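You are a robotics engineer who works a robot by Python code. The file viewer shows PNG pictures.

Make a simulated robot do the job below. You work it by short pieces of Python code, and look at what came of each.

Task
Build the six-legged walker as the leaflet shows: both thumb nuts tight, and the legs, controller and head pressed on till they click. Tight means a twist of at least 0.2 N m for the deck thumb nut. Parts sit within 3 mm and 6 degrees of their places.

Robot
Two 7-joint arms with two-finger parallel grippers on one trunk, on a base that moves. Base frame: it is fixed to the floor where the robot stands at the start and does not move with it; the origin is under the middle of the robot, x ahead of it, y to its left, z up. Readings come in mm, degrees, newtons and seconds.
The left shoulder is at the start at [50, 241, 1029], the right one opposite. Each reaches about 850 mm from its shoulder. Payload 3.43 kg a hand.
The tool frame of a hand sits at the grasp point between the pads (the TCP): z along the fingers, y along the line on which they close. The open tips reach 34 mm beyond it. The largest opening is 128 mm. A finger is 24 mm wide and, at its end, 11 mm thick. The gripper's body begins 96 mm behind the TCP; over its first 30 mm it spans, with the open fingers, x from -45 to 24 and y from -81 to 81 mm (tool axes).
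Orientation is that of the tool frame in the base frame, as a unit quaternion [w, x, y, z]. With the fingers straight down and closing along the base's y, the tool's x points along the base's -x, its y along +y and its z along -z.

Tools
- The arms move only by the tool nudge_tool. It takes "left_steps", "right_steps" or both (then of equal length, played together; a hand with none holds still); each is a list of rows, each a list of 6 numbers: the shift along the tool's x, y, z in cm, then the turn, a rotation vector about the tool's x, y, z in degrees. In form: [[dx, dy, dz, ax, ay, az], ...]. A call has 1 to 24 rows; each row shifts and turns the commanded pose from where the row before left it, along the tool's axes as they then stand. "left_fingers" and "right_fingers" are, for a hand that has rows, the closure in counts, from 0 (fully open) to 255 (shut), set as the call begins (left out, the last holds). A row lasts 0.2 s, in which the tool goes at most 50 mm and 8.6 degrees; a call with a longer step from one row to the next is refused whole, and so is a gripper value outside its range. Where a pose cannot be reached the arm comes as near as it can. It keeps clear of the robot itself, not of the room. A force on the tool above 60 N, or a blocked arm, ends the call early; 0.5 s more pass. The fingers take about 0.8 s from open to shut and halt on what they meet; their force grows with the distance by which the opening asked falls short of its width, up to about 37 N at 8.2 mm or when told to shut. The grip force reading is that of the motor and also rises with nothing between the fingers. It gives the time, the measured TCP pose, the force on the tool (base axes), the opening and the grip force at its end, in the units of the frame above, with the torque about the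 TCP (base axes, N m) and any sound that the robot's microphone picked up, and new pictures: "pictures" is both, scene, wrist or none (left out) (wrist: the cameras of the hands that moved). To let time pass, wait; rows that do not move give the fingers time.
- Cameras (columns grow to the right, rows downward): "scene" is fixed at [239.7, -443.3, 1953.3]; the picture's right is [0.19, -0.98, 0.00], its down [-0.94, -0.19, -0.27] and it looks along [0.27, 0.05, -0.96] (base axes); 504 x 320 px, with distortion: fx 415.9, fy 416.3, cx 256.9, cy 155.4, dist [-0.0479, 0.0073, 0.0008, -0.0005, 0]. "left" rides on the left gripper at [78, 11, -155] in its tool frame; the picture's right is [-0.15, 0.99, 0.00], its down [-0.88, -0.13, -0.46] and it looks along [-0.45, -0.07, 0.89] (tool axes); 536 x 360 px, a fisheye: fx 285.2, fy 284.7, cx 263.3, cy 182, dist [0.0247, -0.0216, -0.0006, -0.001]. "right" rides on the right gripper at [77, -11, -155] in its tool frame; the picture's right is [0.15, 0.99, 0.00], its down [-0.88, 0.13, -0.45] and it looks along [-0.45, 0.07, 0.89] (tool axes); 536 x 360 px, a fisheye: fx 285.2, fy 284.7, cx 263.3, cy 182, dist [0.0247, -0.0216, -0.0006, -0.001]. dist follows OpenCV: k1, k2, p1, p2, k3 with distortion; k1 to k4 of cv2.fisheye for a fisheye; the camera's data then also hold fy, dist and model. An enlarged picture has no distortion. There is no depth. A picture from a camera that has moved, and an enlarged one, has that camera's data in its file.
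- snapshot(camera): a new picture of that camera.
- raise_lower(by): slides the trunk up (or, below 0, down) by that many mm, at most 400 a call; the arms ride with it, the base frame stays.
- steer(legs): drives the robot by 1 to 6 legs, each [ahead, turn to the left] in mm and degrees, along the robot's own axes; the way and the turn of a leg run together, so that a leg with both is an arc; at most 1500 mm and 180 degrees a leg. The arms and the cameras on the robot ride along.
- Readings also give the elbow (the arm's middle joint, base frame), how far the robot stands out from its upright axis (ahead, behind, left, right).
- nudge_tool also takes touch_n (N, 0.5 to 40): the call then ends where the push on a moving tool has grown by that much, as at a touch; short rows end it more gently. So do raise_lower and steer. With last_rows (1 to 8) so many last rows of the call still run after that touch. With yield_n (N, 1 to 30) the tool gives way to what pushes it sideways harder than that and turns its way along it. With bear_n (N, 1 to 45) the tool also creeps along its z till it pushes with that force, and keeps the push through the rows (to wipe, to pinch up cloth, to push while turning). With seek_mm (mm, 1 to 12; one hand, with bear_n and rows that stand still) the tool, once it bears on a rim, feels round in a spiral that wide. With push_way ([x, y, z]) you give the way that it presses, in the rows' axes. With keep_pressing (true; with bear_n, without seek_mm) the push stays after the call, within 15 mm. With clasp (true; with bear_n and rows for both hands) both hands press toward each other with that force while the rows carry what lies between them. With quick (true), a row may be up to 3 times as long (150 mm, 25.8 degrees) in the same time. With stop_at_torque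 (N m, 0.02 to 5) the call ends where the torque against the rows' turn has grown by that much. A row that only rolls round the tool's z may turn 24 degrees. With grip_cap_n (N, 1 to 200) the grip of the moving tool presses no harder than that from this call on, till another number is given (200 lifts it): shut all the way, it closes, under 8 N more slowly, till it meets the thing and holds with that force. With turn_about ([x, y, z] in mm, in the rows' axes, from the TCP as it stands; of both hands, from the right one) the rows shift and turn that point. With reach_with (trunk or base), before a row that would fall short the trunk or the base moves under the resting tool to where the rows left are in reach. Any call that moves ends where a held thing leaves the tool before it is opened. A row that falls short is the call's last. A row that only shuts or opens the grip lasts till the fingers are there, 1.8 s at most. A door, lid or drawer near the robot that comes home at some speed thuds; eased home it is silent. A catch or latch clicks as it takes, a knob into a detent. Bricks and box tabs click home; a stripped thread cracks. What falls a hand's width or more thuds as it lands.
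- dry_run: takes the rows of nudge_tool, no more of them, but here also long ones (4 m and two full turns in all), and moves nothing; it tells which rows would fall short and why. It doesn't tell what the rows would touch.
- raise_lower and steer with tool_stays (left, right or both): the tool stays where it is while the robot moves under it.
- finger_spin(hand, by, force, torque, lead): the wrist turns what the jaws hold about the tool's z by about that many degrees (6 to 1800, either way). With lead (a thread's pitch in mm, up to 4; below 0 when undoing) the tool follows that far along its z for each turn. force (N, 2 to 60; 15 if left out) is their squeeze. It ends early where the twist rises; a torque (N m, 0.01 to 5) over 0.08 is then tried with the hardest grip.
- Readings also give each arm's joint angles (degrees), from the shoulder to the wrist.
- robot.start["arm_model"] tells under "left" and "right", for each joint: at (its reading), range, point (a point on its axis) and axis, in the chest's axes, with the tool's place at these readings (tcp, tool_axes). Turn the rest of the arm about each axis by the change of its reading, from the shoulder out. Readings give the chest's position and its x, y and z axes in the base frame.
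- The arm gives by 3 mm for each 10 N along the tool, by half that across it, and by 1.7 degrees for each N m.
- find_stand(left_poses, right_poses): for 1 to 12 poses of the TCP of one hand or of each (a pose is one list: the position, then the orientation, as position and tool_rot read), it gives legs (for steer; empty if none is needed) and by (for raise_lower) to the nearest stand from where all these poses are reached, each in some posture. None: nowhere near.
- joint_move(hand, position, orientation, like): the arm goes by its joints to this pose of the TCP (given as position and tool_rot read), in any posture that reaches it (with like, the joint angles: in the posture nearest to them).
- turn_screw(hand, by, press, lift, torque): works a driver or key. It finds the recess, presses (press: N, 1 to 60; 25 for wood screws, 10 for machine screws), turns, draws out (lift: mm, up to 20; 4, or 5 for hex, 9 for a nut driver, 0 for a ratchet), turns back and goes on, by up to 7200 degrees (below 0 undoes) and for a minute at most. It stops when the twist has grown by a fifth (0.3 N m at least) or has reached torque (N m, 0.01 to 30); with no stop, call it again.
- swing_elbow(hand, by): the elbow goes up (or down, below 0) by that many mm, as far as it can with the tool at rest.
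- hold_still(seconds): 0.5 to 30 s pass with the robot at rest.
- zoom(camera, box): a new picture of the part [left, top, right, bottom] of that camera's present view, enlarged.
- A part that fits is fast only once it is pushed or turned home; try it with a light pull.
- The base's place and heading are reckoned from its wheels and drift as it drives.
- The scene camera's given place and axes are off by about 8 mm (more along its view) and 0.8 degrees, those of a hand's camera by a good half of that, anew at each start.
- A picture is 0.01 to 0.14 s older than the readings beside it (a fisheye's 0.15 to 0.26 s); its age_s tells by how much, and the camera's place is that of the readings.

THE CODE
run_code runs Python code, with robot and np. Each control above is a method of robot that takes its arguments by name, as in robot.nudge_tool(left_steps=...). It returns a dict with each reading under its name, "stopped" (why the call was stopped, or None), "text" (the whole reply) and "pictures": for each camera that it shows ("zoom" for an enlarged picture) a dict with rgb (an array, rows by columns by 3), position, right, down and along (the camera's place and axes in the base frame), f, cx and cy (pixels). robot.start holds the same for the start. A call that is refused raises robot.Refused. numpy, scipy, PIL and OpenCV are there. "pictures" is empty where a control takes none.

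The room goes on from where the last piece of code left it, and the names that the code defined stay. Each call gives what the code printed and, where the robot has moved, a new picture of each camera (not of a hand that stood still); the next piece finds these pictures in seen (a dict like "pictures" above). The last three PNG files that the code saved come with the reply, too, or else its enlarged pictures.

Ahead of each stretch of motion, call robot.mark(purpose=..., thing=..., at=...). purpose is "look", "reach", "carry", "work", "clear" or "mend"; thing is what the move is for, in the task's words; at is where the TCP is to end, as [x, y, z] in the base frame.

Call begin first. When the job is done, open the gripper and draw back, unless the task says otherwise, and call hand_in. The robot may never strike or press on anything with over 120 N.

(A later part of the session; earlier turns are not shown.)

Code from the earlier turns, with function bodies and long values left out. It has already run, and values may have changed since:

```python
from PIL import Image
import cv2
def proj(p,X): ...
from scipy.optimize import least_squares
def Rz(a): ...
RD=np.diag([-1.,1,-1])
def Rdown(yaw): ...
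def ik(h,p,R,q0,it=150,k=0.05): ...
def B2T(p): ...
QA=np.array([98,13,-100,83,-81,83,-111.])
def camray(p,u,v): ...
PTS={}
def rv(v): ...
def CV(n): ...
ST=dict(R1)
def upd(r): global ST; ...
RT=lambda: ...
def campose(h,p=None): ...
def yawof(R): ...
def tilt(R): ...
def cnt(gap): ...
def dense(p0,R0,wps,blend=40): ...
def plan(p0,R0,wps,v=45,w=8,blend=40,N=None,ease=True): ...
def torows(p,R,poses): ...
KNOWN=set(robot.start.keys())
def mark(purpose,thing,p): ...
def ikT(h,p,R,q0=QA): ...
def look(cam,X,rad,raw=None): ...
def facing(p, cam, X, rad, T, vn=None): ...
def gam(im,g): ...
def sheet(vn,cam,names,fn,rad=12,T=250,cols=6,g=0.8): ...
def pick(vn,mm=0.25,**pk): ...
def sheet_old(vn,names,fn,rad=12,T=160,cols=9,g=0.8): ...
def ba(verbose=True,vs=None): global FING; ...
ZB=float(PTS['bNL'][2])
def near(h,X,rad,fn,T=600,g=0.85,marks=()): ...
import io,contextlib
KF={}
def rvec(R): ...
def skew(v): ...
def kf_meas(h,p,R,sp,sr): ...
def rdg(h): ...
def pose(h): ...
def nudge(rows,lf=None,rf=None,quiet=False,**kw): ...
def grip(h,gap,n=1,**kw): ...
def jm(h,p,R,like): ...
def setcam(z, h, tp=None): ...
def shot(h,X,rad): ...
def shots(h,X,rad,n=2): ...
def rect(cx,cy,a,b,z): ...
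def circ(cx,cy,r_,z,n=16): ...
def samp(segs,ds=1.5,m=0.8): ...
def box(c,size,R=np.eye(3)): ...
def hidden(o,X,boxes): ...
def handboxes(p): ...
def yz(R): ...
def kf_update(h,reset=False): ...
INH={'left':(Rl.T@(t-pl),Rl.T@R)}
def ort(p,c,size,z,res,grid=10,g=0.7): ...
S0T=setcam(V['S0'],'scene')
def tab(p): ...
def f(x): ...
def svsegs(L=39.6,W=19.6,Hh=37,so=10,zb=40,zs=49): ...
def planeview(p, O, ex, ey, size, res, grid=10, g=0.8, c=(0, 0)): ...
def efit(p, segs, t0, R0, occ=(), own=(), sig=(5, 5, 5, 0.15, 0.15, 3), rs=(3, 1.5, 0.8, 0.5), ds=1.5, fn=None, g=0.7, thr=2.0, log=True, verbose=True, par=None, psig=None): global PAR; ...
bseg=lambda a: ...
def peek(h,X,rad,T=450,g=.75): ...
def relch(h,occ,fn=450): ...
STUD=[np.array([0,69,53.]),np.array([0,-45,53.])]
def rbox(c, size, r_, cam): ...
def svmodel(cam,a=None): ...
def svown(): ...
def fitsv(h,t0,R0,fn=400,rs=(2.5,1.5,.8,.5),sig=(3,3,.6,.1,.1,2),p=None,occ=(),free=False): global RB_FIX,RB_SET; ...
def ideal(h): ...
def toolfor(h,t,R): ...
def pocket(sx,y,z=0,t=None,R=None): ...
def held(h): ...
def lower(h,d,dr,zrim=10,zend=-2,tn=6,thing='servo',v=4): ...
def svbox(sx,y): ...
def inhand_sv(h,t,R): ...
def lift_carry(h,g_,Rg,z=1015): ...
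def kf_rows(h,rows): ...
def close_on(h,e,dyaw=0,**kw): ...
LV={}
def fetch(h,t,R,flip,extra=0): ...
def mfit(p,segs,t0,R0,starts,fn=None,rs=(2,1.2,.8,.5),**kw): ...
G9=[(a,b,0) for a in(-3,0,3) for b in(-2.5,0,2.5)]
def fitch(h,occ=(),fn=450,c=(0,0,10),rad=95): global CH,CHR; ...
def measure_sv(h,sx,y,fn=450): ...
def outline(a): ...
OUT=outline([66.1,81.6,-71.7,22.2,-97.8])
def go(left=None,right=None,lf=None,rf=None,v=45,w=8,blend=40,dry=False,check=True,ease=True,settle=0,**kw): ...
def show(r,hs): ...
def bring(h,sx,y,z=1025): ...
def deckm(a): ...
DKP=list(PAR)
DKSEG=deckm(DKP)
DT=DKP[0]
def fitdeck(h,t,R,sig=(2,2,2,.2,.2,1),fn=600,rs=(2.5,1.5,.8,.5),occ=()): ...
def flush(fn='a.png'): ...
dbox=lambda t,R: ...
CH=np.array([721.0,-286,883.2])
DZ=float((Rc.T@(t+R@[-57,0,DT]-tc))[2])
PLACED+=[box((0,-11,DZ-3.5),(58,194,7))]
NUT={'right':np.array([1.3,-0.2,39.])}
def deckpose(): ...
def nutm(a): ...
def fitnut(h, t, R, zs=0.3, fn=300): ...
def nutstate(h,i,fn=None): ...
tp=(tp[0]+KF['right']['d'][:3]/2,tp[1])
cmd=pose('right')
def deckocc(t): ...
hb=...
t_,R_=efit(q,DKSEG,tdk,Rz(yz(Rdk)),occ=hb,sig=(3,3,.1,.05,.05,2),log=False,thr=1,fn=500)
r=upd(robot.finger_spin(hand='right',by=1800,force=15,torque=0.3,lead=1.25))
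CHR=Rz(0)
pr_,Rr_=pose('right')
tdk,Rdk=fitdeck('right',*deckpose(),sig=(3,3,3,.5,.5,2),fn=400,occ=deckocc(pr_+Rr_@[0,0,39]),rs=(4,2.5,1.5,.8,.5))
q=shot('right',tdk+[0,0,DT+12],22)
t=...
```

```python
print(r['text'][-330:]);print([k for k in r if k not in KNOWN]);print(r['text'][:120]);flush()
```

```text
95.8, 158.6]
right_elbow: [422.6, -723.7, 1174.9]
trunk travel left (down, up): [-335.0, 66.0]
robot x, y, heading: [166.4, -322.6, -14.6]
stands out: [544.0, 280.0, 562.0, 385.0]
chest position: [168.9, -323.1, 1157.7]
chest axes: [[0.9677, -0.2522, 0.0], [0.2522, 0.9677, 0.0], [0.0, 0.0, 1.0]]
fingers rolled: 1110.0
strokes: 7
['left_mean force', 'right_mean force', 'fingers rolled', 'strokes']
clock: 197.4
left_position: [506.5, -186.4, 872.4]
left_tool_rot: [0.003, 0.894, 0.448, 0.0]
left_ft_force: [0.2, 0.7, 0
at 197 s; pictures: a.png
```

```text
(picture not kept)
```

```python
mark('work','thumb nut',pose('right')[0])
r=upd(robot.finger_spin(hand='right',by=720,force=15,torque=0.3,lead=1.25));kf_update('right',True);show(r,['right'])
print('\n'.join(l for l in r['text'].split('\n') if l.split(':')[0] not in KNOWN))
peek('scene',CH+[0,0,30],110,400);flush()
```

```text
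right p [ 721.6 -330.7  967.1] yaw -149.11 tilt [0.6 0.3] inn [-0.2  0.4 -1.1] F [-0.1 -0.7  0.4] T [-0.01 -0.01  0.02] gap 38.7 grip 0.0 q [ 90  19 -82  88 -90  97  37]
  t 238.5 stopped the twist at the wrist rose to the torque asked for ['fingers rolled: 235.0', 'strokes: 5']
left_mean force: [0.01, -0.08, 0.04]
right_mean force: [-0.13, 0.05, 0.15]
fingers rolled: 235.0
strokes: 5
at 239 s; pictures: scene, right, a.png
```

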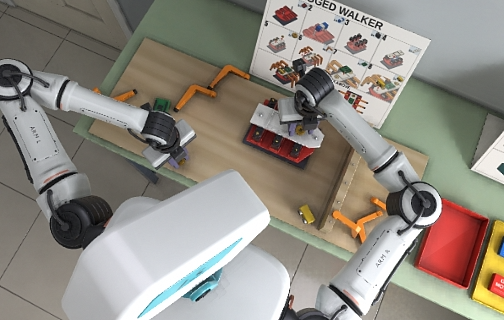

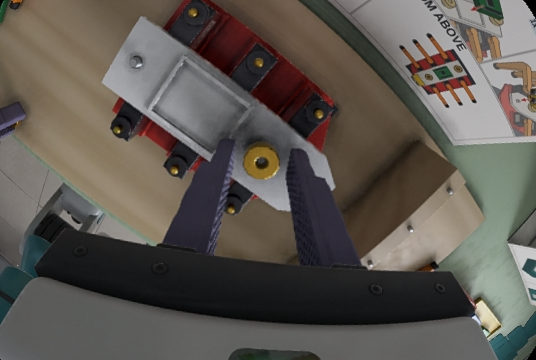

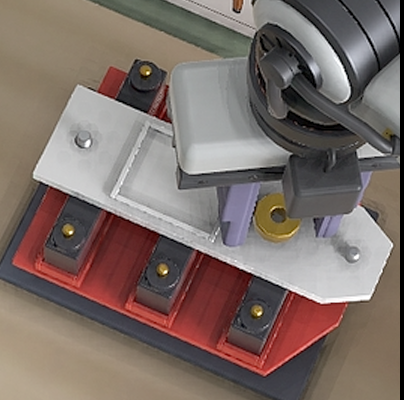

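```python
CH=np.array([721.5,-286,883.3]);CHR=Rz(0)
pl,Rl=pose('left');t,R=fitnut('left',pl+Rl@[0,0,39.0],Rz(yawof(Rl)),zs=.5,fn=None);NUT['left']=Rl.T@(t-pl);print(NUT['left'])
pr_,Rr_=pose('right')
H6=B2T(PTS['hub6']);ph=H6+[0,0,34+28];Rh=Rdown(-100)
Rg=Rdown(250);g_=CH+STUD[0]+[0,0,7]-Rg@NUT['left']
mark('carry','thumb nut',g_)
go(right=[(pr_+[0,0,55],Rr_,15),(ph+[0,0,40],Rh,25),(ph,Rh)],left=[(pl+[0,0,110],Rl,50),(np.r_[g_[:2],1015],Rg,20),(g_,Rg)],rf=36,v=35,settle=3)
PLACED+=[box((0,-45,DZ+7),(26,26,14))]
pl,Rl=pose('left');t,R=fitnut('left',pl+Rl@NUT['left'],Rz(yawof(Rl)),fn=None);NUT['left']=Rl.T@(t-pl);print(NUT['left'])
tc,Rc=nutstate('left',0,500)
tdk,Rdk=fitdeck('left',*deckpose(),sig=(3,3,3,.5,.5,2),fn=500,occ=deckocc(t)+[box(CH+[0,-45,DZ+7],(26,26,14))],rs=(3,1.5,.8,.5));print('deck',Rc.T@(tdk-tc),rvec(Rc.T@Rdk),'nut off rear hole',Rdk.T@(t-tdk)-[-114,0,DT]);flush()
```

```text
fit shift [ 0.34  0.67 -0.04  0.   -0.    1.1 ] n 62/69 inl 0.81 med 0.05 
[ 0.75  0.06 39.04]
left p [ 719.8 -217.9  982.8] yaw -110.08 tilt [ 0.2 -0. ] inn [-1.8 -0.3  0.6] F [ 0.3 -0.2  0.9] T [-0.01  0.03 -0.01] gap 24.2 grip 37.2 q [ 111   18 -108   88  -69   81  135]
right p [ 560.6 -499.   992.7] yaw -100.08 tilt [0. 0.] inn [ 0.2 -1.3  0.8] F [0.6 0.1 0.5] T [ 0.02  0.01 -0.02] gap 36.5 grip 0.2 q [ 96  61 -80 133 -77  99  -7]
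  fit shift [-0.06  0.03  0.   -0.   -0.    0.66] n 63/69 inl 0.87 med 0.07 
[ 0.76 -0.01 39.03]
  fit shift [-0.01  0.04  0.11 -0.    0.12  0.01] n 312/1699 inl 0.82 med 0.10 
chassis [ 723.13 -285.15  884.44] [-0.    0.12  0.01] nut off stud [-3.11 -1.06  6.36] tool axis off [-3.54 -1.76]
  fit shift [-1.57  2.01 -0.76  0.12 -0.03 -0.07] n 190/687 inl 0.83 med 0.07 
deck [ -1.65 -42.99  37.9 ] [  0.21  -0.02 -90.07] nut off rear hole [ 3.03 -1.54 13.99]
at 242 s; pictures: scene, right, left, a.png
```

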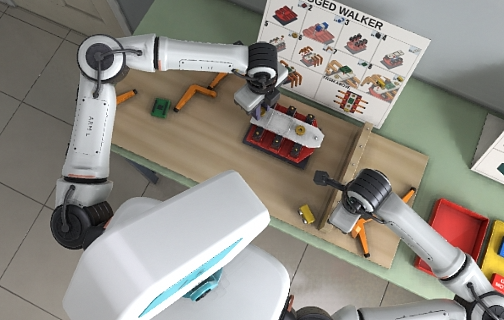

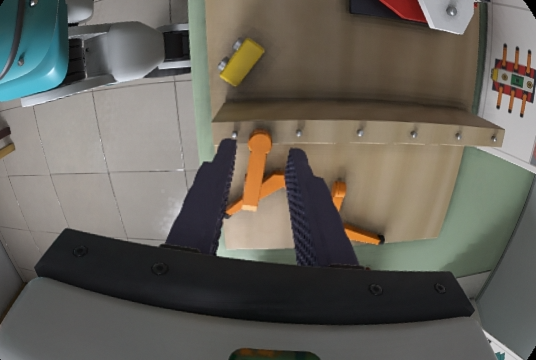

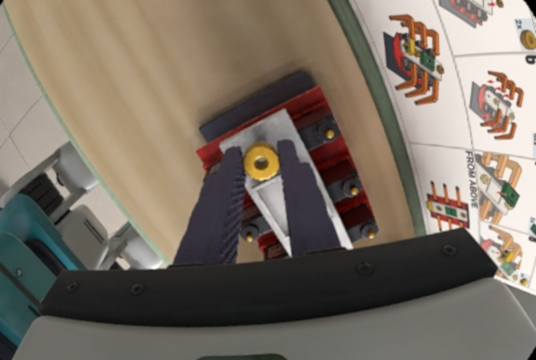

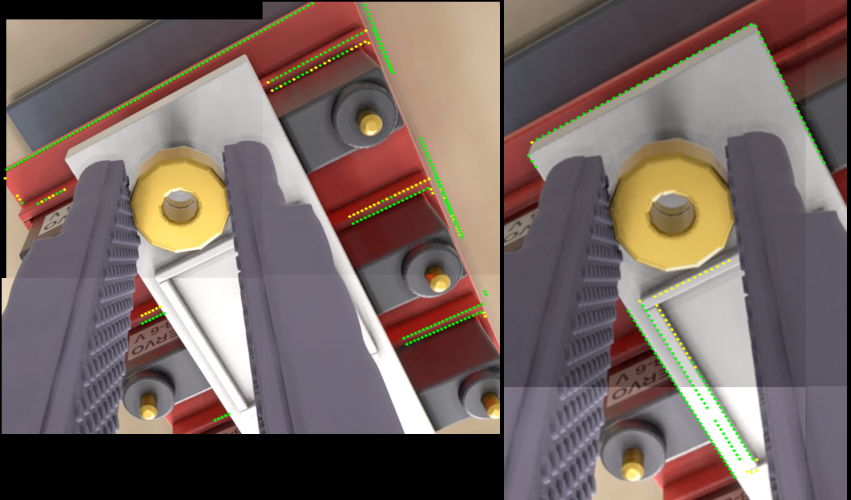

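```python
def tf(segs,t,R): return [(tuple(t+R@np.array(a)),tuple(t+R@np.array(b))) for a,b in segs]
SHAFT={(sx,y):np.array([sx*51.,y,49.]) for sx in(-1,1) for y in(-55,0,55)}
def asm(a=(45.4,8,0,0.5,0)):
    top,T,dx,dy,dyaw=a;P_=list(DKP);P_[0]=0;D_=deckm(P_);o=D_[:6];fr=D_[-8:]
    S=tf(o+fr+[((p[0],p[1],-T),(q[0],q[1],-T)) for p,q in o],np.array([dx,-45+dy,top]),Rz(-90+dyaw))
    for s in SHAFT.values(): S+=circ(s[0],s[1],2.95,s[2]-1.2,12)*2+circ(s[0],s[1],9,39.8,16)
    return S+OUT+sum([rect(sx*41,y,47,27,10) for sx in(-1,1) for y in(-55,0,55)],[])
def asmown():
    B=[box((0,0.5,41.4),(57,170,7)),box((0,-95,41.4),(32,24,7))]+[box((sx*41,y,4.6),(46,26,9.2)) for sx in(-1,1) for y in(-55,0,55)]
    for s in SHAFT.values(): B+=[box((np.sign(s[0])*41,s[1],18),(40,19.5,35)),box((s[0],s[1],43),(4.5,4.5,7))]
    return B+EXTRA
EXTRA=[box((0,-45,52.4),(25,25,14)),box((0,69,49),(8,8,8))]
ASP=[45.4,8,0,0.5,0]
def fitasm(h,occ=(),fn=500,c=(0,0,35),rad=100,free=False,starts=G9):
    global CH,CHR,ASP
    p=shots(h,CH+c,rad) if h!='scene' else shot(h,CH+c,rad)
    kw=dict(own=asmown(),occ=occ,sig=(3,3,3 if h!='scene' else .1,.25,.25,1.5),log=False,thr=1.2)
    tc,Rc=mfit(p,asm(ASP),CH,CHR,starts,fn=None if free else fn,**kw)
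    if free: tc,Rc=efit(p,asm,tc,Rz(yz(Rc)),rs=(1,.7,.5),fn=fn,par=ASP,psig=[.5,1,.4,.4,.3],**kw)
    CH=tc;CHR=Rz(yz(Rc));print('asm',tc,rvec(Rc));return tc,Rc
CH=np.array([721.5,-286,884.]);CHR=Rz(0)
tn=pl+Rl@NUT['left']
tc,Rc=fitasm('left',[box(tn+[0,0,8],(27,27,16))],800,free=True);print('nut off stud',Rc.T@(tn-tc)-STUD[0]);flush()
```

```text
fit shift [ 0.01 -0.32 -0.35 -0.23  0.08 -0.02] n 624/2209 inl 0.64 med 0.17 
  fit shift [ 0.01 -0.14 -0.04 -0.15  0.08  0.09] n 632/2209 inl 0.75 med 0.13 [45.25  9.22  0.19  0.73  0.07]
asm [ 723.86 -286.73  882.28] [-0.15  0.08  0.14]
nut off stud [-3.64  0.37  8.69]
at 242 s; pictures: a.png
```

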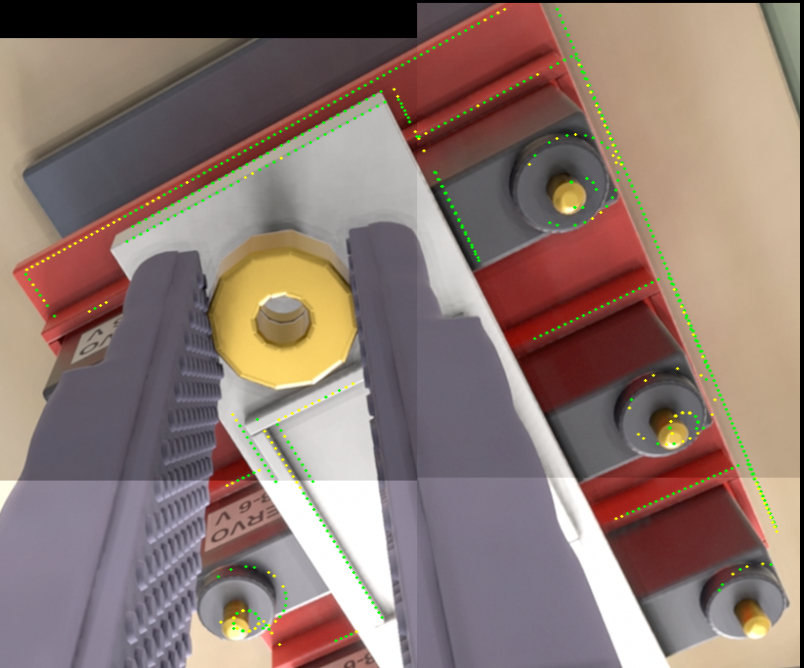

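```python
def cyl_hull(p,c,R=np.eye(3)):
    a=np.linspace(0,2*np.pi,24,endpoint=False);u=np.c_[np.cos(a),np.sin(a),0*a]
    X=np.r_[u*3+[0,0,-9],u*3+[0,0,-1.3],u*1.6]@R.T+c
    H_=cv2.convexHull(proj(p,X).astype(np.float32));m=cv2.moments(H_);return np.array([m['m10'],m['m01']])/m['m00'],m['m00']
def find_shafts(p,t,R,occ=(),win=8):
    im=cv2.GaussianBlur(p['rgb'].astype(np.float32),(0,0),1);r_,g_,b_=im[...,0],im[...,1],im[...,2];s_=r_+g_+b_+1
    M=(((g_-b_)/s_>0.085)&(g_>0.5*r_)&(r_>g_*1.03)).astype(np.uint8);out={}
    M=cv2.morphologyEx(M,cv2.MORPH_CLOSE,np.ones((5,5),np.uint8));n,lab,st,cen=cv2.connectedComponentsWithStats(M)
    for k,s in SHAFT.items():
        if k in LEGGED: continue
        c=t+R@s;uv,A=cyl_hull(p,c);ppm=p['f']/((c-p['position'])@p['along'])
        if not(10<uv[0]<M.shape[1]-10 and 10<uv[1]<M.shape[0]-10): continue
        if hidden(p['position'],c+np.array([[3,0,0],[-3,0,0],[0,3,0],[0,-3,0],[0,0,-8]]),list(occ)+handboxes(p)).any(): continue
        cand=[]
        for i in range(1,n):
            if np.linalg.norm(cen[i]-uv)<win*ppm and st[i,4]>0.4*A:
                H_=cv2.convexHull(np.argwhere(lab==i)[:,::-1].astype(np.float32));m=cv2.moments(H_)
                if 0.7<m['m00']/A<1.35: cand.append((np.array([m['m10'],m['m01']])/m['m00'],m['m00']/A))
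        if cand: out[k]=cand[0]
    return out
LEGGED=set()
def shaft_pose(p,t,R,occ=(),zs=3):
    F=find_shafts(p,t,R,occ)
    def res(x):
        Rn=rv([0,0,x[3]])@R;e=[]
        for k,(uv,a) in F.items():
            c=t+x[:3]+Rn@SHAFT[k];e+=list((cyl_hull(p,c)[0]-uv)/(p['f']/((c-p['position'])@p['along']))/0.3)
        return np.r_[e,x/[4,4,zs,1]]
    s=least_squares(res,np.zeros(4),diff_step=None,x_scale=1,jac=lambda x:np.array([(res(x+np.eye(4)[i]*.05)-res(x-np.eye(4)[i]*.05))/.1 for i in range(4)]).T);x=s.x
    print('  shafts',{k:round(float(v[1]),2) for k,v in F.items()},'res',(s.fun[:-4]*.3).round(1),'shift',x);return t+x[:3],rv([0,0,x[3]])@R,F
def fitasm(h,occ=(),fn=500,c=(0,0,35),rad=100,free=False):
    global CH,CHR,ASP,LASTP
    p=LASTP=shots(h,CH+c,rad) if h!='scene' else shot(h,CH+c,rad)
    t,R,F=shaft_pose(p,CH,CHR,occ,3 if h!='scene' else .1)
    kw=dict(own=asmown(),occ=occ,sig=(1,1,1.5 if h!='scene' else .1,.2,.2,.5),log=False,thr=2.5)
    if free: kw.update(par=ASP,psig=[.5,1,.4,.4,.3])
    tc,Rc=efit(p,asm if free else asm(ASP),t,R,rs=(1,.7,.5),fn=fn,**kw)
    CH=tc;CHR=Rz(yz(Rc));print('asm',tc,rvec(Rc));return tc,Rc
CH=np.array([721.5,-286,884.]);CHR=Rz(0)
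tc,Rc=fitasm('left',[box(tn+[0,0,8],(27,27,16))],700,free=True);print('nut off stud',Rc.T@(tn-tc)-STUD[0]);flush()
```

```text
shafts {(-1, 0): 0.82, (1, 0): 0.89, (1, 55): 0.94} res [-0.2  0.1  0.1 -0.5  0.1  0.4] shift [-0.2  -0.15  0.91 -0.03]
  fit shift [-0.54  0.04 -0.38 -0.03  0.13 -0.12] n 672/2209 inl 0.76 med 0.13 [44.99  9.1   0.8   0.68  0.11]
asm [ 720.76 -286.11  884.53] [-0.03  0.13 -0.15]
nut off stud [-0.94 -0.14  6.31]
at 242 s; pictures: a.png
```

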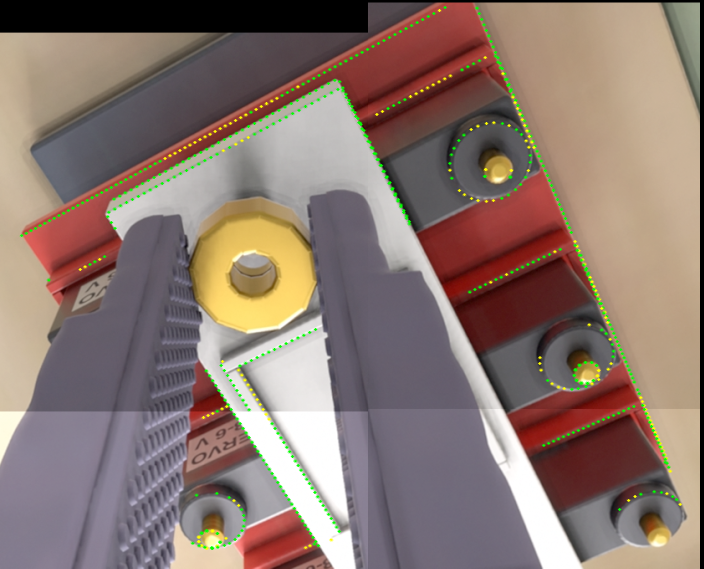

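```python
ASP=[45,9,0.5,0.6,0.05];DZ=45.
pl,Rl=pose('left');c=pl+[1.1,0.15,0]
mark('carry','thumb nut',c-[0,0,9])
P1=plan(pl,Rl,[(c-[0,0,3],Rl)],2,4,ease=False);P2=plan(*P1[-1],[(c-[0,0,17],Rl)],2,4,ease=False)
r=nudge({'left':torows(pl,Rl,P1+P2)},touch_n=4)
pl,Rl=pose('left');tn=pl+Rl@NUT['left']
tc,Rc=fitasm('left',[box(tn+[0,0,8],(27,27,16))],None);d=Rc.T@(tn-tc)-STUD[0];print('nut off stud',d)
assert d[2]<-2
mark('work','thumb nut',pl)
r=nudge({'left':[[0,0,0,0,0,10]]+[[0,0,0,0,0,20]]*13+[[0]*6]*2},bear_n=4,stop_at_torque=0.15,turn_about=[0.6,0,39])
z0=rdg('left')[0][2]
r=nudge({'left':[[0,0,-0.07,0,0,0]]*5+[[0]*6]},touch_n=7);print('rose by',rdg('left')[0][2]-z0);flush()
```

```text
left p [ 721.8 -217.7  972.9] yaw -110.11 tilt [0.3 0. ] inn [1.  0.1 7. ] F [-1.4  1.6  0.7] T [ 0.11 -0.02  0.01] gap 24.2 grip 37.2 q [ 110   18 -108   88  -70   80  135]
  t 243.6 stopped stopped in row 8 (left hand): the force on the tool changed by as much as was asked; the commanded pose now lies on the row's line, as far along as the tool got []
  shafts {(1, 0): 0.88, (1, 55): 0.94} res [-0.  -0.1  0.   0.1] shift [ 0.97  0.98  2.68 -0.14]
  fit shift [-0.35 -0.24 -0.81  0.19  0.25 -0.12] n 561/2209 inl 0.64 med 0.18 
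asm [ 721.39 -285.37  886.4 ] [ 0.19  0.25 -0.42]
nut off stud [ 0.2  -0.41 -5.77]
left p [ 721.4 -217.3  971.6] yaw -20.02 tilt [-0.  -0.1] inn [-0.4  0.3 -1.2] F [-2.4  2.5  1.9] T [ 0.15  0.03 -0.01] gap 24.2 grip 36.5 q [  96   20  -89   87  -84   93 -132]
left p [ 721.4 -217.3  975.1] yaw -20.02 tilt [-0.  -0.1] inn [ 0.4 -0.3 -3.3] F [-2.   1.8 -3.3] T [ 0.06 -0.03  0.01] gap 24.2 grip 37.4 q [  96   20  -89   87  -84   93 -132]
rose by 0.0
at 248 s; pictures: scene, left, a.png
```

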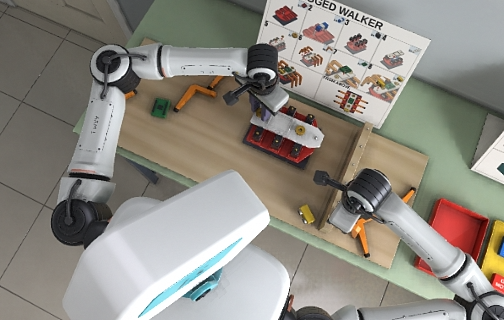

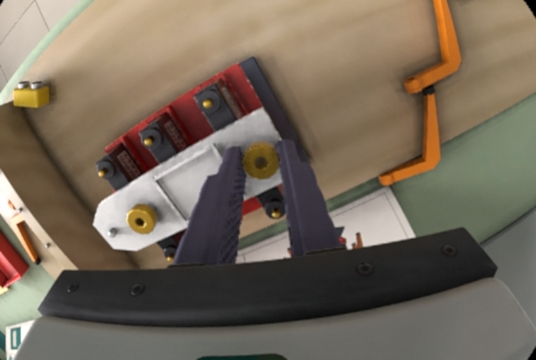

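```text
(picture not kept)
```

```python
mark('work','thumb nut',pose('left')[0]-[0,0,7])
nudge({'left':[[0,0,0.33,0,0,0],[0]*6,[0.08,0,0,0,0,0],[0]*6]},lf=32)
for i in range(3):
    r=upd(robot.finger_spin(hand='left',by=1800,force=15,torque=0.3,lead=1.25));kf_update('left',True);show(r,['left'])
    if r['stopped']: break
peek('scene',CH+[0,0,30],110,400);peek('left',CH+STUD[0],40,400);flush()
```

```text
left p [ 721.2 -217.7  971. ] yaw -19.99 tilt [-0.1 -0.1] inn [ 1.  -1.3 -1.6] F [ 0.3 -0.2  0.1] T [-0.02  0.01  0.  ] gap 32.3 grip 0.1 q [  96   20  -89   87  -84   93 -132]
left p [ 721.2 -217.3  965.6] yaw -40.84 tilt [-0.7  0.1] inn [ 0.1  0.4 -5.4] F [-0.4  0.2 -0.4] T [0.03 0.01 0.03] gap 38.5 grip 0.2 q [  90   19  -81   87  -90   99 -153]
  t 316.7 stopped None ['fingers rolled: 1100.0', 'strokes: 7']
left p [ 721.2 -217.3  965.3] yaw 123.69 tilt [ 0. -0.] inn [ 0.   0.1 -0.4] F [-0.8 -0.3  0.5] T [0.   0.04 0.02] gap 39.3 grip 0.0 q [ 89  20 -80  88 -92  99  12]
  t 358.8 stopped the twist at the wrist rose to the torque asked for ['fingers rolled: 191.0', 'strokes: 5']
at 359 s; pictures: scene, left, a.png
```

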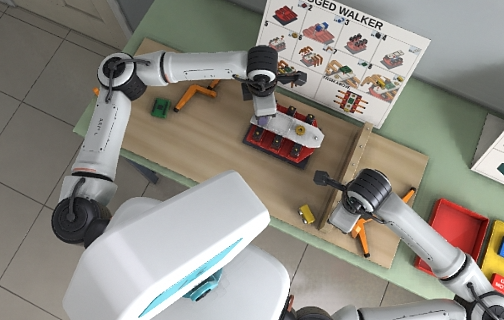

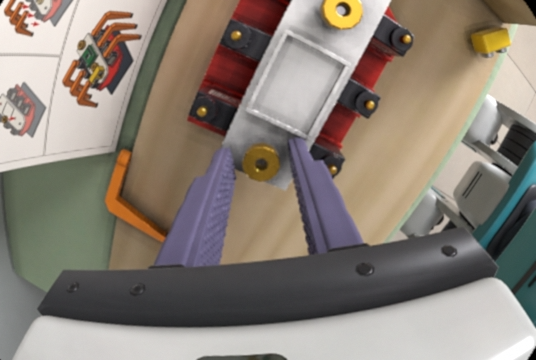

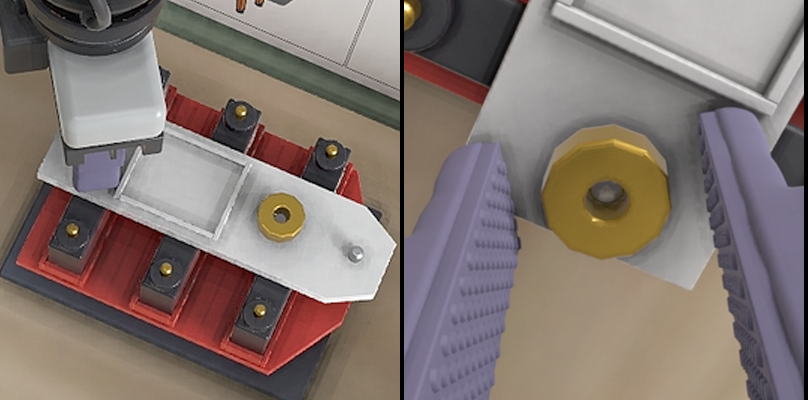

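```python
EXTRA=[box((0,-45,52),(25,25,14)),box((0,69,52),(25,25,14))]
Image.fromarray(ort(LV['r_legs'],(575,-600),(150,110),ZB+15,6.5,g=.8)).save('a.png')
kf_update('right');q6=shots('right',H6+[-6,-35,-15],62);Image.fromarray(gam(q6['rgb'],1.0)).save('b.png');print(q6['rgb'].shape)
```

```text
(856, 854, 3)
at 359 s; pictures: a.png, b.png
```

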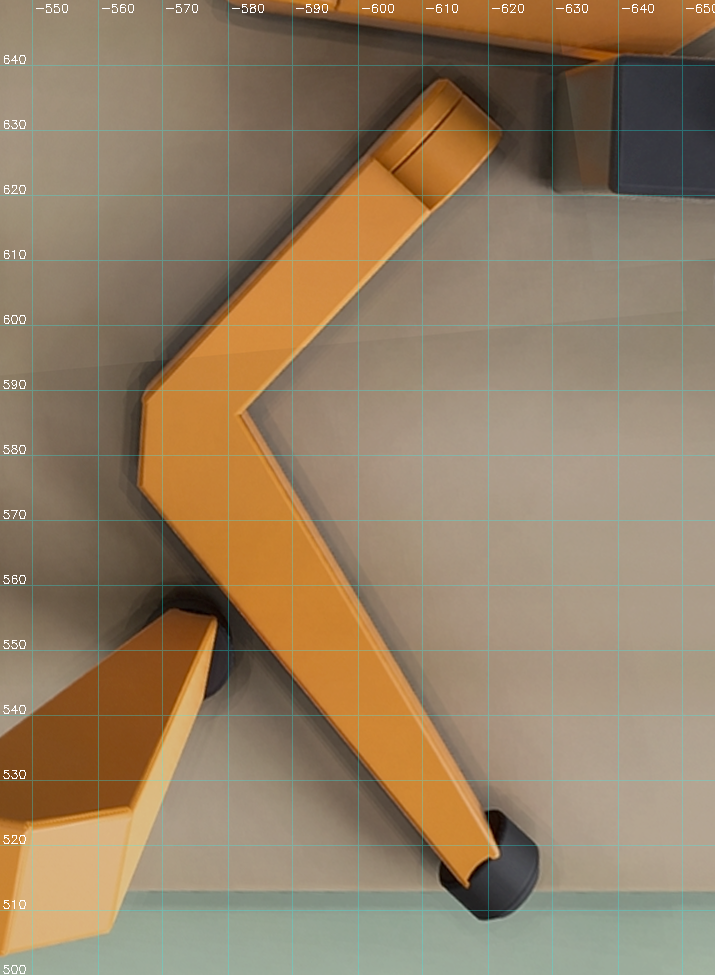

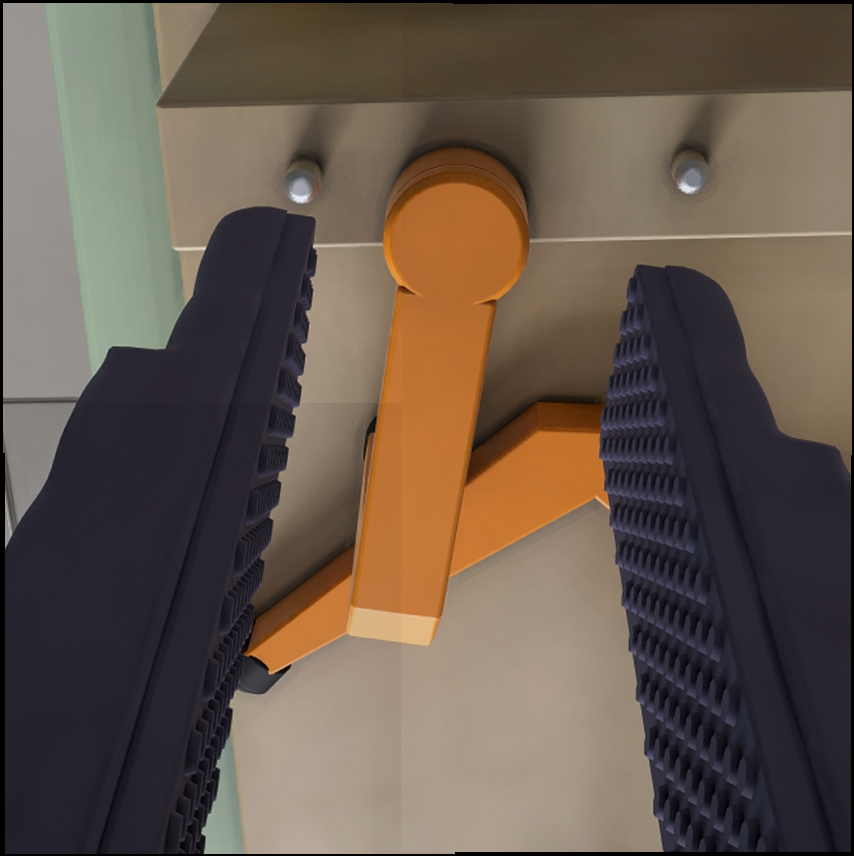

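```python
LGP=[9.5,12,6.5,58.6,68.8,3.5,79,72,50,75.5,7]
def legm(cam,a=None):
    rh,hh,w,xB,xC,zC,xE,xF,xG,xf,rf=LGP if a is None else a
    P_=[(7.5,hh),(xB,hh),(xC,zC),(xE-.4,-72),(xF-1.1,-72),(xG,0),(7.5,0)];P0=[(7.5,12),(58.6,12),(68.8,3.5),(78.6,-72),(70.9,-72),(50,0),(7.5,0)];S=[];ff=[]
    for i in range(6):
        (x0,z0),(x1,z1)=P0[i],P0[i+1];n=np.array([-(z1-z0),0,x1-x0]);n/=np.linalg.norm(n);m=np.array([(x0+x1)/2,0,(z0+z1)/2]);v=cam-m;ff.append(n@v/np.linalg.norm(v))
        if i==3: continue
        for s in(-1,1):
            fs=s*(cam[1]-s*6.5)/np.linalg.norm(v)
            if (fs>0.02 or ff[-1]>0.02) and not(0<ff[-1]<0.1 and fs>0) and not(0<fs<0.06 and ff[-1]>0): S.append(((P_[i][0],s*w,P_[i][1]),(P_[i+1][0],s*w,P_[i+1][1])))
    for i in(1,2,5):
        if max(ff[i-1],ff[i])>0.1 and (i!=5 or min(ff[4],ff[5])>0.1): S.append(((P_[i][0],-w,P_[i][1]),(P_[i][0],w,P_[i][1])))
    for cx,r_,r0,z0,z1,hub in((0,rh,9.5,0,hh,1),(xf,rf,7,-80,-73,0)):
        c0=0 if hub else 75.5;az=np.arctan2(cam[1],cam[0]-c0);n=24
        for i in range(n):
            a0,a1=2*np.pi*i/n,2*np.pi*(i+1)/n;am=(a0+a1)/2
            if not hub or np.cos(am)>0.68: continue
            side=np.cos(am)*(cam[0]-c0)+np.sin(am)*cam[1]>r0
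            for z_,top in((z0,cam[2]<0),(z1,cam[2]>12)):
                if side!=top: S.append(((cx+r_*np.cos(a0),r_*np.sin(a0),z_),(cx+r_*np.cos(a1),r_*np.sin(a1),z_)))
        if np.hypot(cam[0]-c0,cam[1])>50:
            for s in(-1,1):
                b=az+s*np.arccos(r0/np.hypot(cam[0]-c0,cam[1]))
                if not hub or np.cos(b)<0.6: S.append(((cx+r_*np.cos(b),r_*np.sin(b),z0+.7),(cx+r_*np.cos(b),r_*np.sin(b),z1-.7)))
    return S
LGOWN=[box((29,0,6),(56,12,11)),box((66,0,-30),(8,12,80),rv([0,-12.8,0])),box((0,0,6),(12.5,12.5,11))]
def lying(o,xdir):
    x=Rz(xdir)[:,0];y=np.array([0,0,1.]);return np.array([o[0],o[1],ZB+9.3]),np.array([x,y,np.cross(x,y)]).T
def fitleg(p,t,R,sig=(3,3,1,2,2,3),rs=(3,2,1,.6),fn=450,occ=(),free=False,thr=3):
    cam=R.T@(p['position']-t)
    kw=dict(par=LGP,psig=[.5,.3,.5,.7,.7,.7,.7,.7,.7,.7,.5]) if free else {}
    return efit(p,(lambda a:legm(cam,a)) if free else legm(cam),t,R,own=LGOWN,occ=occ,sig=sig,rs=rs,fn=fn,g=.9,ds=1.2,thr=thr,**kw)
LEG={}
LEG[5]=fitleg(LV['r_legs'],*lying((622.8,-616),136.7),free=True,sig=(3,3,.3,1,1,3),occ=[box((555,-560,880),(25,35,95))]);print(LEG[5][0],LEG[5][1][:,1]*57.3);P5=PAR.copy()
LEG[6]=fitleg(q6,H6-[0,0,12],Rz(-100),free=True,sig=(3,3,1,3,3,3));print(LEG[6][0],rvec(LEG[6][1]@Rz(100)));flush()
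```

```text
fit shift [ 0.28 -0.39  0.07  0.41 -0.29 -0.07] n 238/246 inl 0.91 med 0.04 [ 9.84 12.39  6.77 58.89 69.19  3.54 79.61 71.39 49.8  75.61  7.23]
[ 623.08 -616.39  842.7 ] [-0.29 -0.41 57.3 ]
  fit shift [-0.81  0.21  0.23 -1.5   0.38 -0.43] n 110/176 inl 0.97 med 0.03 [ 9.9  12.03  6.75 58.71 68.91  3.55 79.   72.   50.   75.5   6.99]
[ 559.66 -497.75  918.32] [-1.5   0.38 -0.43]
at 359 s; pictures: a.png
```

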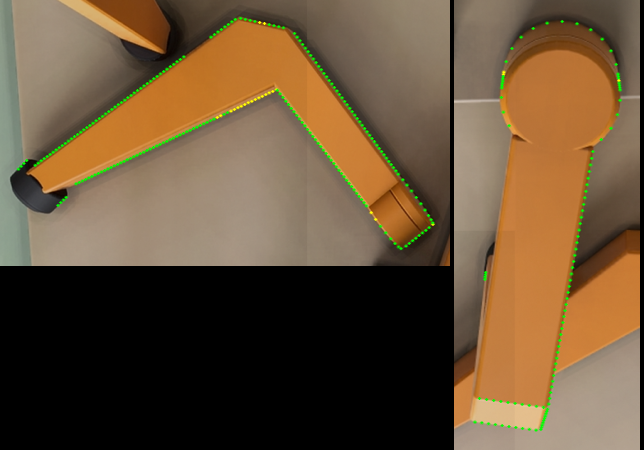

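```python
LGP=[9.9,12.2,6.77,58.8,69.1,3.55,79.5,71.5,49.8,75.6,7.2]
t,R=fitleg(LV['r_legs'],*LEG[6],sig=(1,1,1,2,.5,.5),fn=300);print(6,t,rvec(R@Rz(100)))
for k,o,xd in((1,(620,266),-112),(2,(754,-48),92),(3,(848,-113),86),(4,(663,-589),-98)):
    t,R=lying(o,xd)
    best=None
    for dx in(-5,0,5):
      for dy in(-5,0,5):
        b=io.StringIO()
        with contextlib.redirect_stdout(b): t_,R_=fitleg(S0T,t+[dx,dy,0],R,sig=(6,6,.5,1,1,6),rs=(6,4,2,1),fn=None,thr=8)
        L=b.getvalue();s_=int(L.split(' n ')[1].split('/')[0])*float(L.split('inl ')[1].split()[0])
        if best is None or s_>best[0]: best=(s_,t_,R_)
    LEG[k]=fitleg(S0T,best[1],best[2],sig=(2,2,.5,1,1,2),rs=(1.5,1),fn=300,thr=6);print(k,LEG[k][0],yz(LEG[k][1]))
flush()
GA=np.radians(12.4);GT=np.array([66.6,0,-33.])
G1R=np.array([[-np.sin(GA),0,np.cos(GA)],[np.cos(GA),0,np.sin(GA)],[0,-1,0]]).T
G1R[:,1]=np.cross(G1R[:,2],G1R[:,0]);print(G1R,np.linalg.det(G1R))
def grasp1(t,R,depth=6.3): return t+R@(GT+[0,34-depth,0]),R@G1R
for h,ks,ho,xd in(('left',(2,3,1),(600,-240,1040),0),('right',(5,4),(690,-300,1060),180)):
    ph,Rh=grasp1(np.array(ho,float),Rz(xd))
    for k in ks:
        p_,R_=grasp1(*LEG[k]);q=QA.copy();q,n,_=ikT(h,p_,R_,np.r_[QA[:6],40]);print(h,k,p_.round(),round(yawof(R_)),q.round(),round(n,1))
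        for pp,RR in plan(p_,R_,[(p_+[0,0,90],R_),(ph,Rh)],40,10):
            C=np.array(ST['chest axes']).T;q,n,pts=ik(h,C.T@(RT()@pp-np.array(ST['chest position'])),C.T@RT()@RR,q,25,0.1)
        print('   hand-over',ph.round(),q.round(),round(n,1),B2T(C@pts[3]+ST['chest position']).round())
```

```text
fit shift [ 0.76 -0.95 -0.78  1.58  0.22  0.34] n 179/317 inl 0.68 med 0.12 
6 [ 560.42 -498.7   917.54] [ 0.08  0.6  -0.09]
  fit shift [-0.56  0.2  -0.02 -0.43 -0.13 -0.19] n 304/304 inl 0.57 med 0.19 
1 [626.87 262.78 842.62] -115.72220212484095
  fit shift [ 0.06  0.06 -0.01 -0.13  0.18  0.06] n 348/351 inl 0.78 med 0.14 
2 [748.33 -50.83 842.59] 91.62409288764678
  fit shift [-0.24  0.28  0.02  0.1   0.14  0.37] n 256/351 inl 0.62 med 0.17 
3 [ 841.09 -114.21  842.67] 87.6549053258279
  fit shift [ 0.   -0.03  0.01  0.1  -0.08  0.01] n 261/297 inl 0.84 med 0.11 
4 [ 662.37 -590.86  842.66] -98.38420600597885
[[-0.21 -0.98  0.  ]
 [ 0.   -0.   -1.  ]
 [ 0.98 -0.21  0.  ]] 1.0
left 2 [714.  15. 870.] 169 [ 86.  55. -94.  99. -92.  83.  33.] 0.0
   hand-over [ 667. -212. 1007.] [  38.   54.  -51.  104.  -30.   49. -101.] 0.0 [ 428.  207. 1010.]
left 3 [811. -47. 871.] 165 [ 89.  34. -97.  72. -90.  83.  24.] 0.0
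   hand-over [ 667. -212. 1007.] [ 36.  52. -47. 104. -32.  50. -98.] 0.0 [ 425.  203. 1001.]
left 1 [628. 189. 872.] -38 [ 62.  85. -69. 104. -93.  84. 161.] 0.0
   hand-over [ 667. -212. 1007.] [ 115.   40. -147.  107.   56.   62.  172.] 127.0 [ 525.  156. 1246.]
right 5 [ 552. -595.  870.] -146 [ 66.  81. -76. 133. -99.  85.  17.] 0.0
   hand-over [ 623. -328. 1027.] [ 44.  60. -60. 115. -22.  41. -80.] 0.0 [ 411. -776. 1042.]
right 4 [ 685. -662.  870.] -21 [  82.   69.  -89.   99.  -94.   84. -129.] 0.0
   hand-over [ 623. -328. 1027.] [ 52.  62. -70. 115. -15.  40. -86.] 0.0 [ 419. -781. 1062.]
at 359 s; pictures: a.png
```

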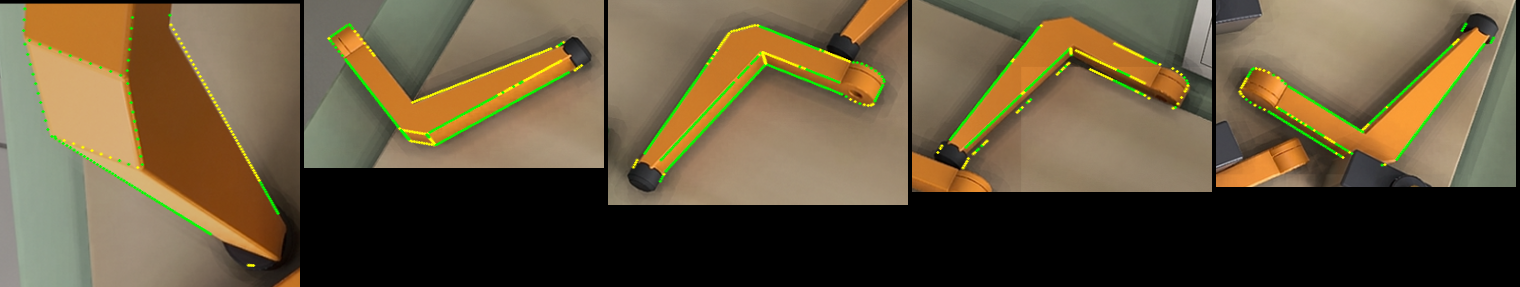

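```python
t6,R6=fitleg(q6,np.array([559.7,-497.8,918.]),Rz(-100.4),sig=(2,2,1,.3,.3,2),fn=None);print(t6,rvec(R6@Rz(100)))
pg=t6+R6@[21,0,33];Rg=Rdown(yz(R6))
p2_,R2_=grasp1(*LEG[2]);pl,Rl=pose('left')
mark('reach','leg',pg)
go(right=[(pg+[0,0,22],Rg,8),(pg,Rg)],left=[(pl+[0,0,45],Rl,15),(p2_+[0,-20,110],R2_,40),(p2_+[0,0,35],R2_)],rf=28,lf=34,v=35,settle=2)
pr_,Rr_=pose('right');q=shots('right',t6+R6@[25,0,0],50)
t6,R6=fitleg(q,t6,R6,sig=(2,2,1,.3,.3,2),fn=400);print('in tool',Rr_.T@(t6-pr_),yz(R6)-yawof(Rr_))
q=shots('left',LEG[2][0]+LEG[2][1]@[40,0,-30],75);LEG[2]=fitleg(q,*LEG[2],sig=(3,3,.7,1,1,2));print(LEG[2][0],yz(LEG[2][1]),LEG[2][1][:,1]*57.3);flush()
```

```text
fit shift [-0.08 -0.07  0.72 -0.13  0.03  0.05] n 110/176 inl 0.83 med 0.06 
[ 559.62 -497.87  918.72] [-0.13  0.03 -0.35]
left p [713.5  14.3 905.3] yaw 169.14 tilt [-0.6 -0.4] inn [-0.4 -1.   0.2] F [0.  0.6 0.3] T [ 0.01 -0.03  0.  ] gap 34.3 grip 0.0 q [ 84  56 -84 100 -93  91  34]
right p [ 556.2 -518.3  951.8] yaw -100.28 tilt [0. 0.] inn [0.7 0.3 0.1] F [ 0.1 -0.6  0.9] T [0.   0.03 0.02] gap 28.1 grip 0.0 q [ 91  66 -83 136 -84  95 -11]
  fit shift [ 0.24  0.19  0.69 -0.13  0.   -0.2 ] n 142/210 inl 0.85 med 0.08 
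in tool [20.98 -0.09 32.39] -0.2733864347658823
  fit shift [-0.02  0.07  0.62 -0.05 -0.07 -0.6 ] n 234/235 inl 0.80 med 0.07 
[748.31 -50.76 843.2 ] 91.02204005954661 [ 0.54  0.49 57.3 ]
at 362 s; pictures: scene, right, left, a.png
```

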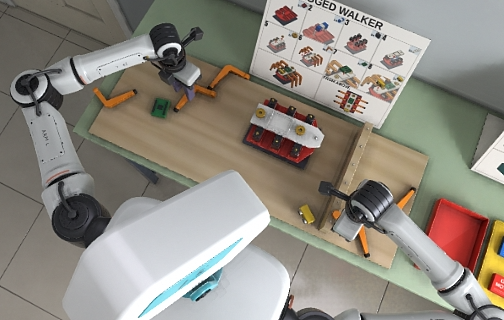

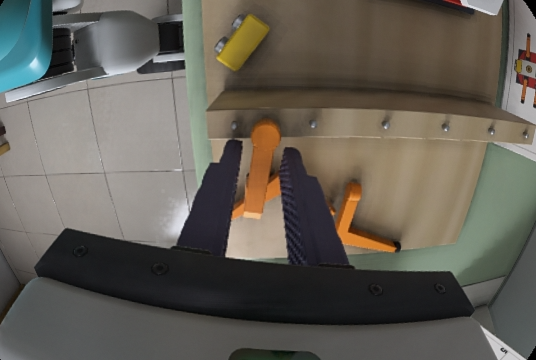

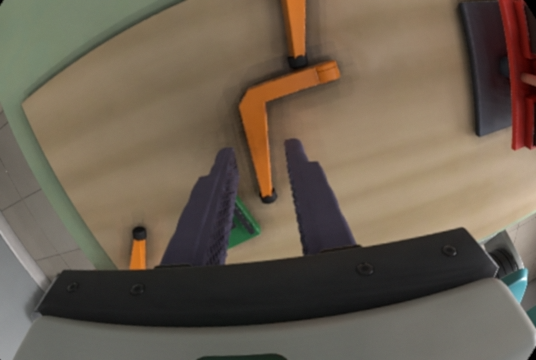

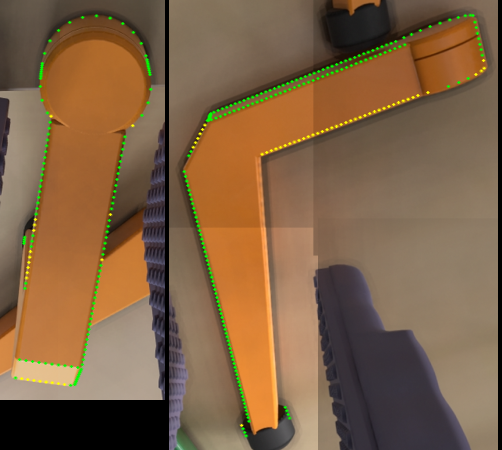

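```python
def grasp1(t,R,depth=6.3):
    p_=t+R@(GT+[0,34-depth,0]);Rg=R@G1R;return p_,Rg
p2_,R2_=grasp1(*LEG[2]);R2_=Rdown(yawof(R2_));p2_[2]=ZB+3+34
mark('reach','leg',p2_)
go(left=[(p2_+[0,0,18],R2_,5),(p2_,R2_)],v=20,check=False)
nudge({'left':[[0]*6],'right':[[0]*6]},lf=0,rf=0)
def inleg(h,t,R,sig,c=(25,0,0),rad=50,fn=350,rs=(2,1,.6)):
    p_,R_=pose(h);q=shots(h,t+R@np.array(c,float),rad);t,R=fitleg(q,t,R,sig=sig,fn=fn,rs=rs);INH[h]=(R_.T@(t-p_),R_.T@R);return t,R
t6,R6=inleg('right',t6,R6,(2,2,.5,.3,.3,1));print(INH['right'][0],rvec(INH['right'][1]@RD))
t,R=inleg('left',*LEG[2],(3,3,.7,1,1,4),(40,0,-30),75,rs=(4,2,1,.6));print(INH['left'][0],rvec(INH['left'][1]@G1R))
CH=np.array([721.5,-286,883.3]);CHR=Rz(0)
tc,Rc=fitasm('scene',rad=105,fn=500)
def shaftxy(p,tc,Rc,k,uv):
    c=SHAFT[k].copy()
    for i in range(3):
        u0=cyl_hull(p,tc+Rc@c)[0];J=np.array([cyl_hull(p,tc+Rc@(c+e))[0]-u0 for e in np.eye(3)[:2]]).T;c[:2]+=np.linalg.solve(J,uv-u0)
    return c
for k,s in SHAFT.items():
    q=shot('scene',tc+s,30);F=find_shafts(q,tc,Rc)
    if k in F: print(k,shaftxy(q,tc,Rc,k,F[k][0])-s,round(F[k][1],2))
flush()
```

```text
left p [714.2  15.7 870.3] yaw 168.64 tilt [-0.1 -0. ] inn [-0.3  0.5  0. ] F [ 0.2  0.6 -0.1] T [-0.01 -0.02  0.01] gap 34.3 grip 0.1 q [ 80  56 -86  99 -96  87  33]
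left p [714.2  15.7 870.4] yaw 168.66 tilt [-0.1 -0.1] inn [-0.   0.1  0.1] F [0.2 0.1 1.4] T [ 0.01 -0.05  0.01] gap 15.1 grip 36.8 q [ 80  56 -86  99 -96  87  33]
right p [ 556.3 -518.3  951.8] yaw -100.24 tilt [0. 0.] inn [0.4 0.2 0.2] F [-0.1 -0.1 -0.4] T [0.   0.02 0.  ] gap 12.8 grip 37.1 q [ 91  66 -83 136 -84  95 -11]
  fit shift [-0.06  0.15  0.1  -0.07  0.02  0.4 ] n 69/210 inl 0.96 med 0.06 
[21.02 -0.28 32.34] [ 0.   -0.37 -0.08]
  fit shift [-0.28 -0.27  0.5   0.08 -0.25 -0.35] n 218/235 inl 0.80 med 0.09 
[46.36 58.77 26.72] [-0.36 -0.13  0.39]
  shafts {(-1, -55): 0.92, (-1, 0): 0.92, (-1, 55): 0.92, (1, -55): 0.94, (1, 0): 0.91, (1, 55): 0.89} res [ 0.1  0.2 -0.2  0.5  0.2 -0.4 -0.  -0.3 -0.5 -0.3  0.4  0.3] shift [2.25 0.39 0.   0.04]
  fit shift [-0.85 -0.3  -0.02  0.19 -0.03  0.2 ] n 1313/2209 inl 0.56 med 0.22 
asm [ 722.91 -285.91  883.28] [ 0.19 -0.03  0.25]
(-1, -55) [0.51 0.5  0.  ] 0.94
(-1, 0) [0.83 0.41 0.  ] 0.94
(-1, 55) [0.29 0.34 0.  ] 0.95
(1, -55) [ 0.05 -0.11  0.  ] 0.94
(1, 0) [ 0.31 -0.47  0.  ] 0.94
(1, 55) [0.77 0.3  0.  ] 0.95
at 364 s; pictures: scene, right, left, a.png
```

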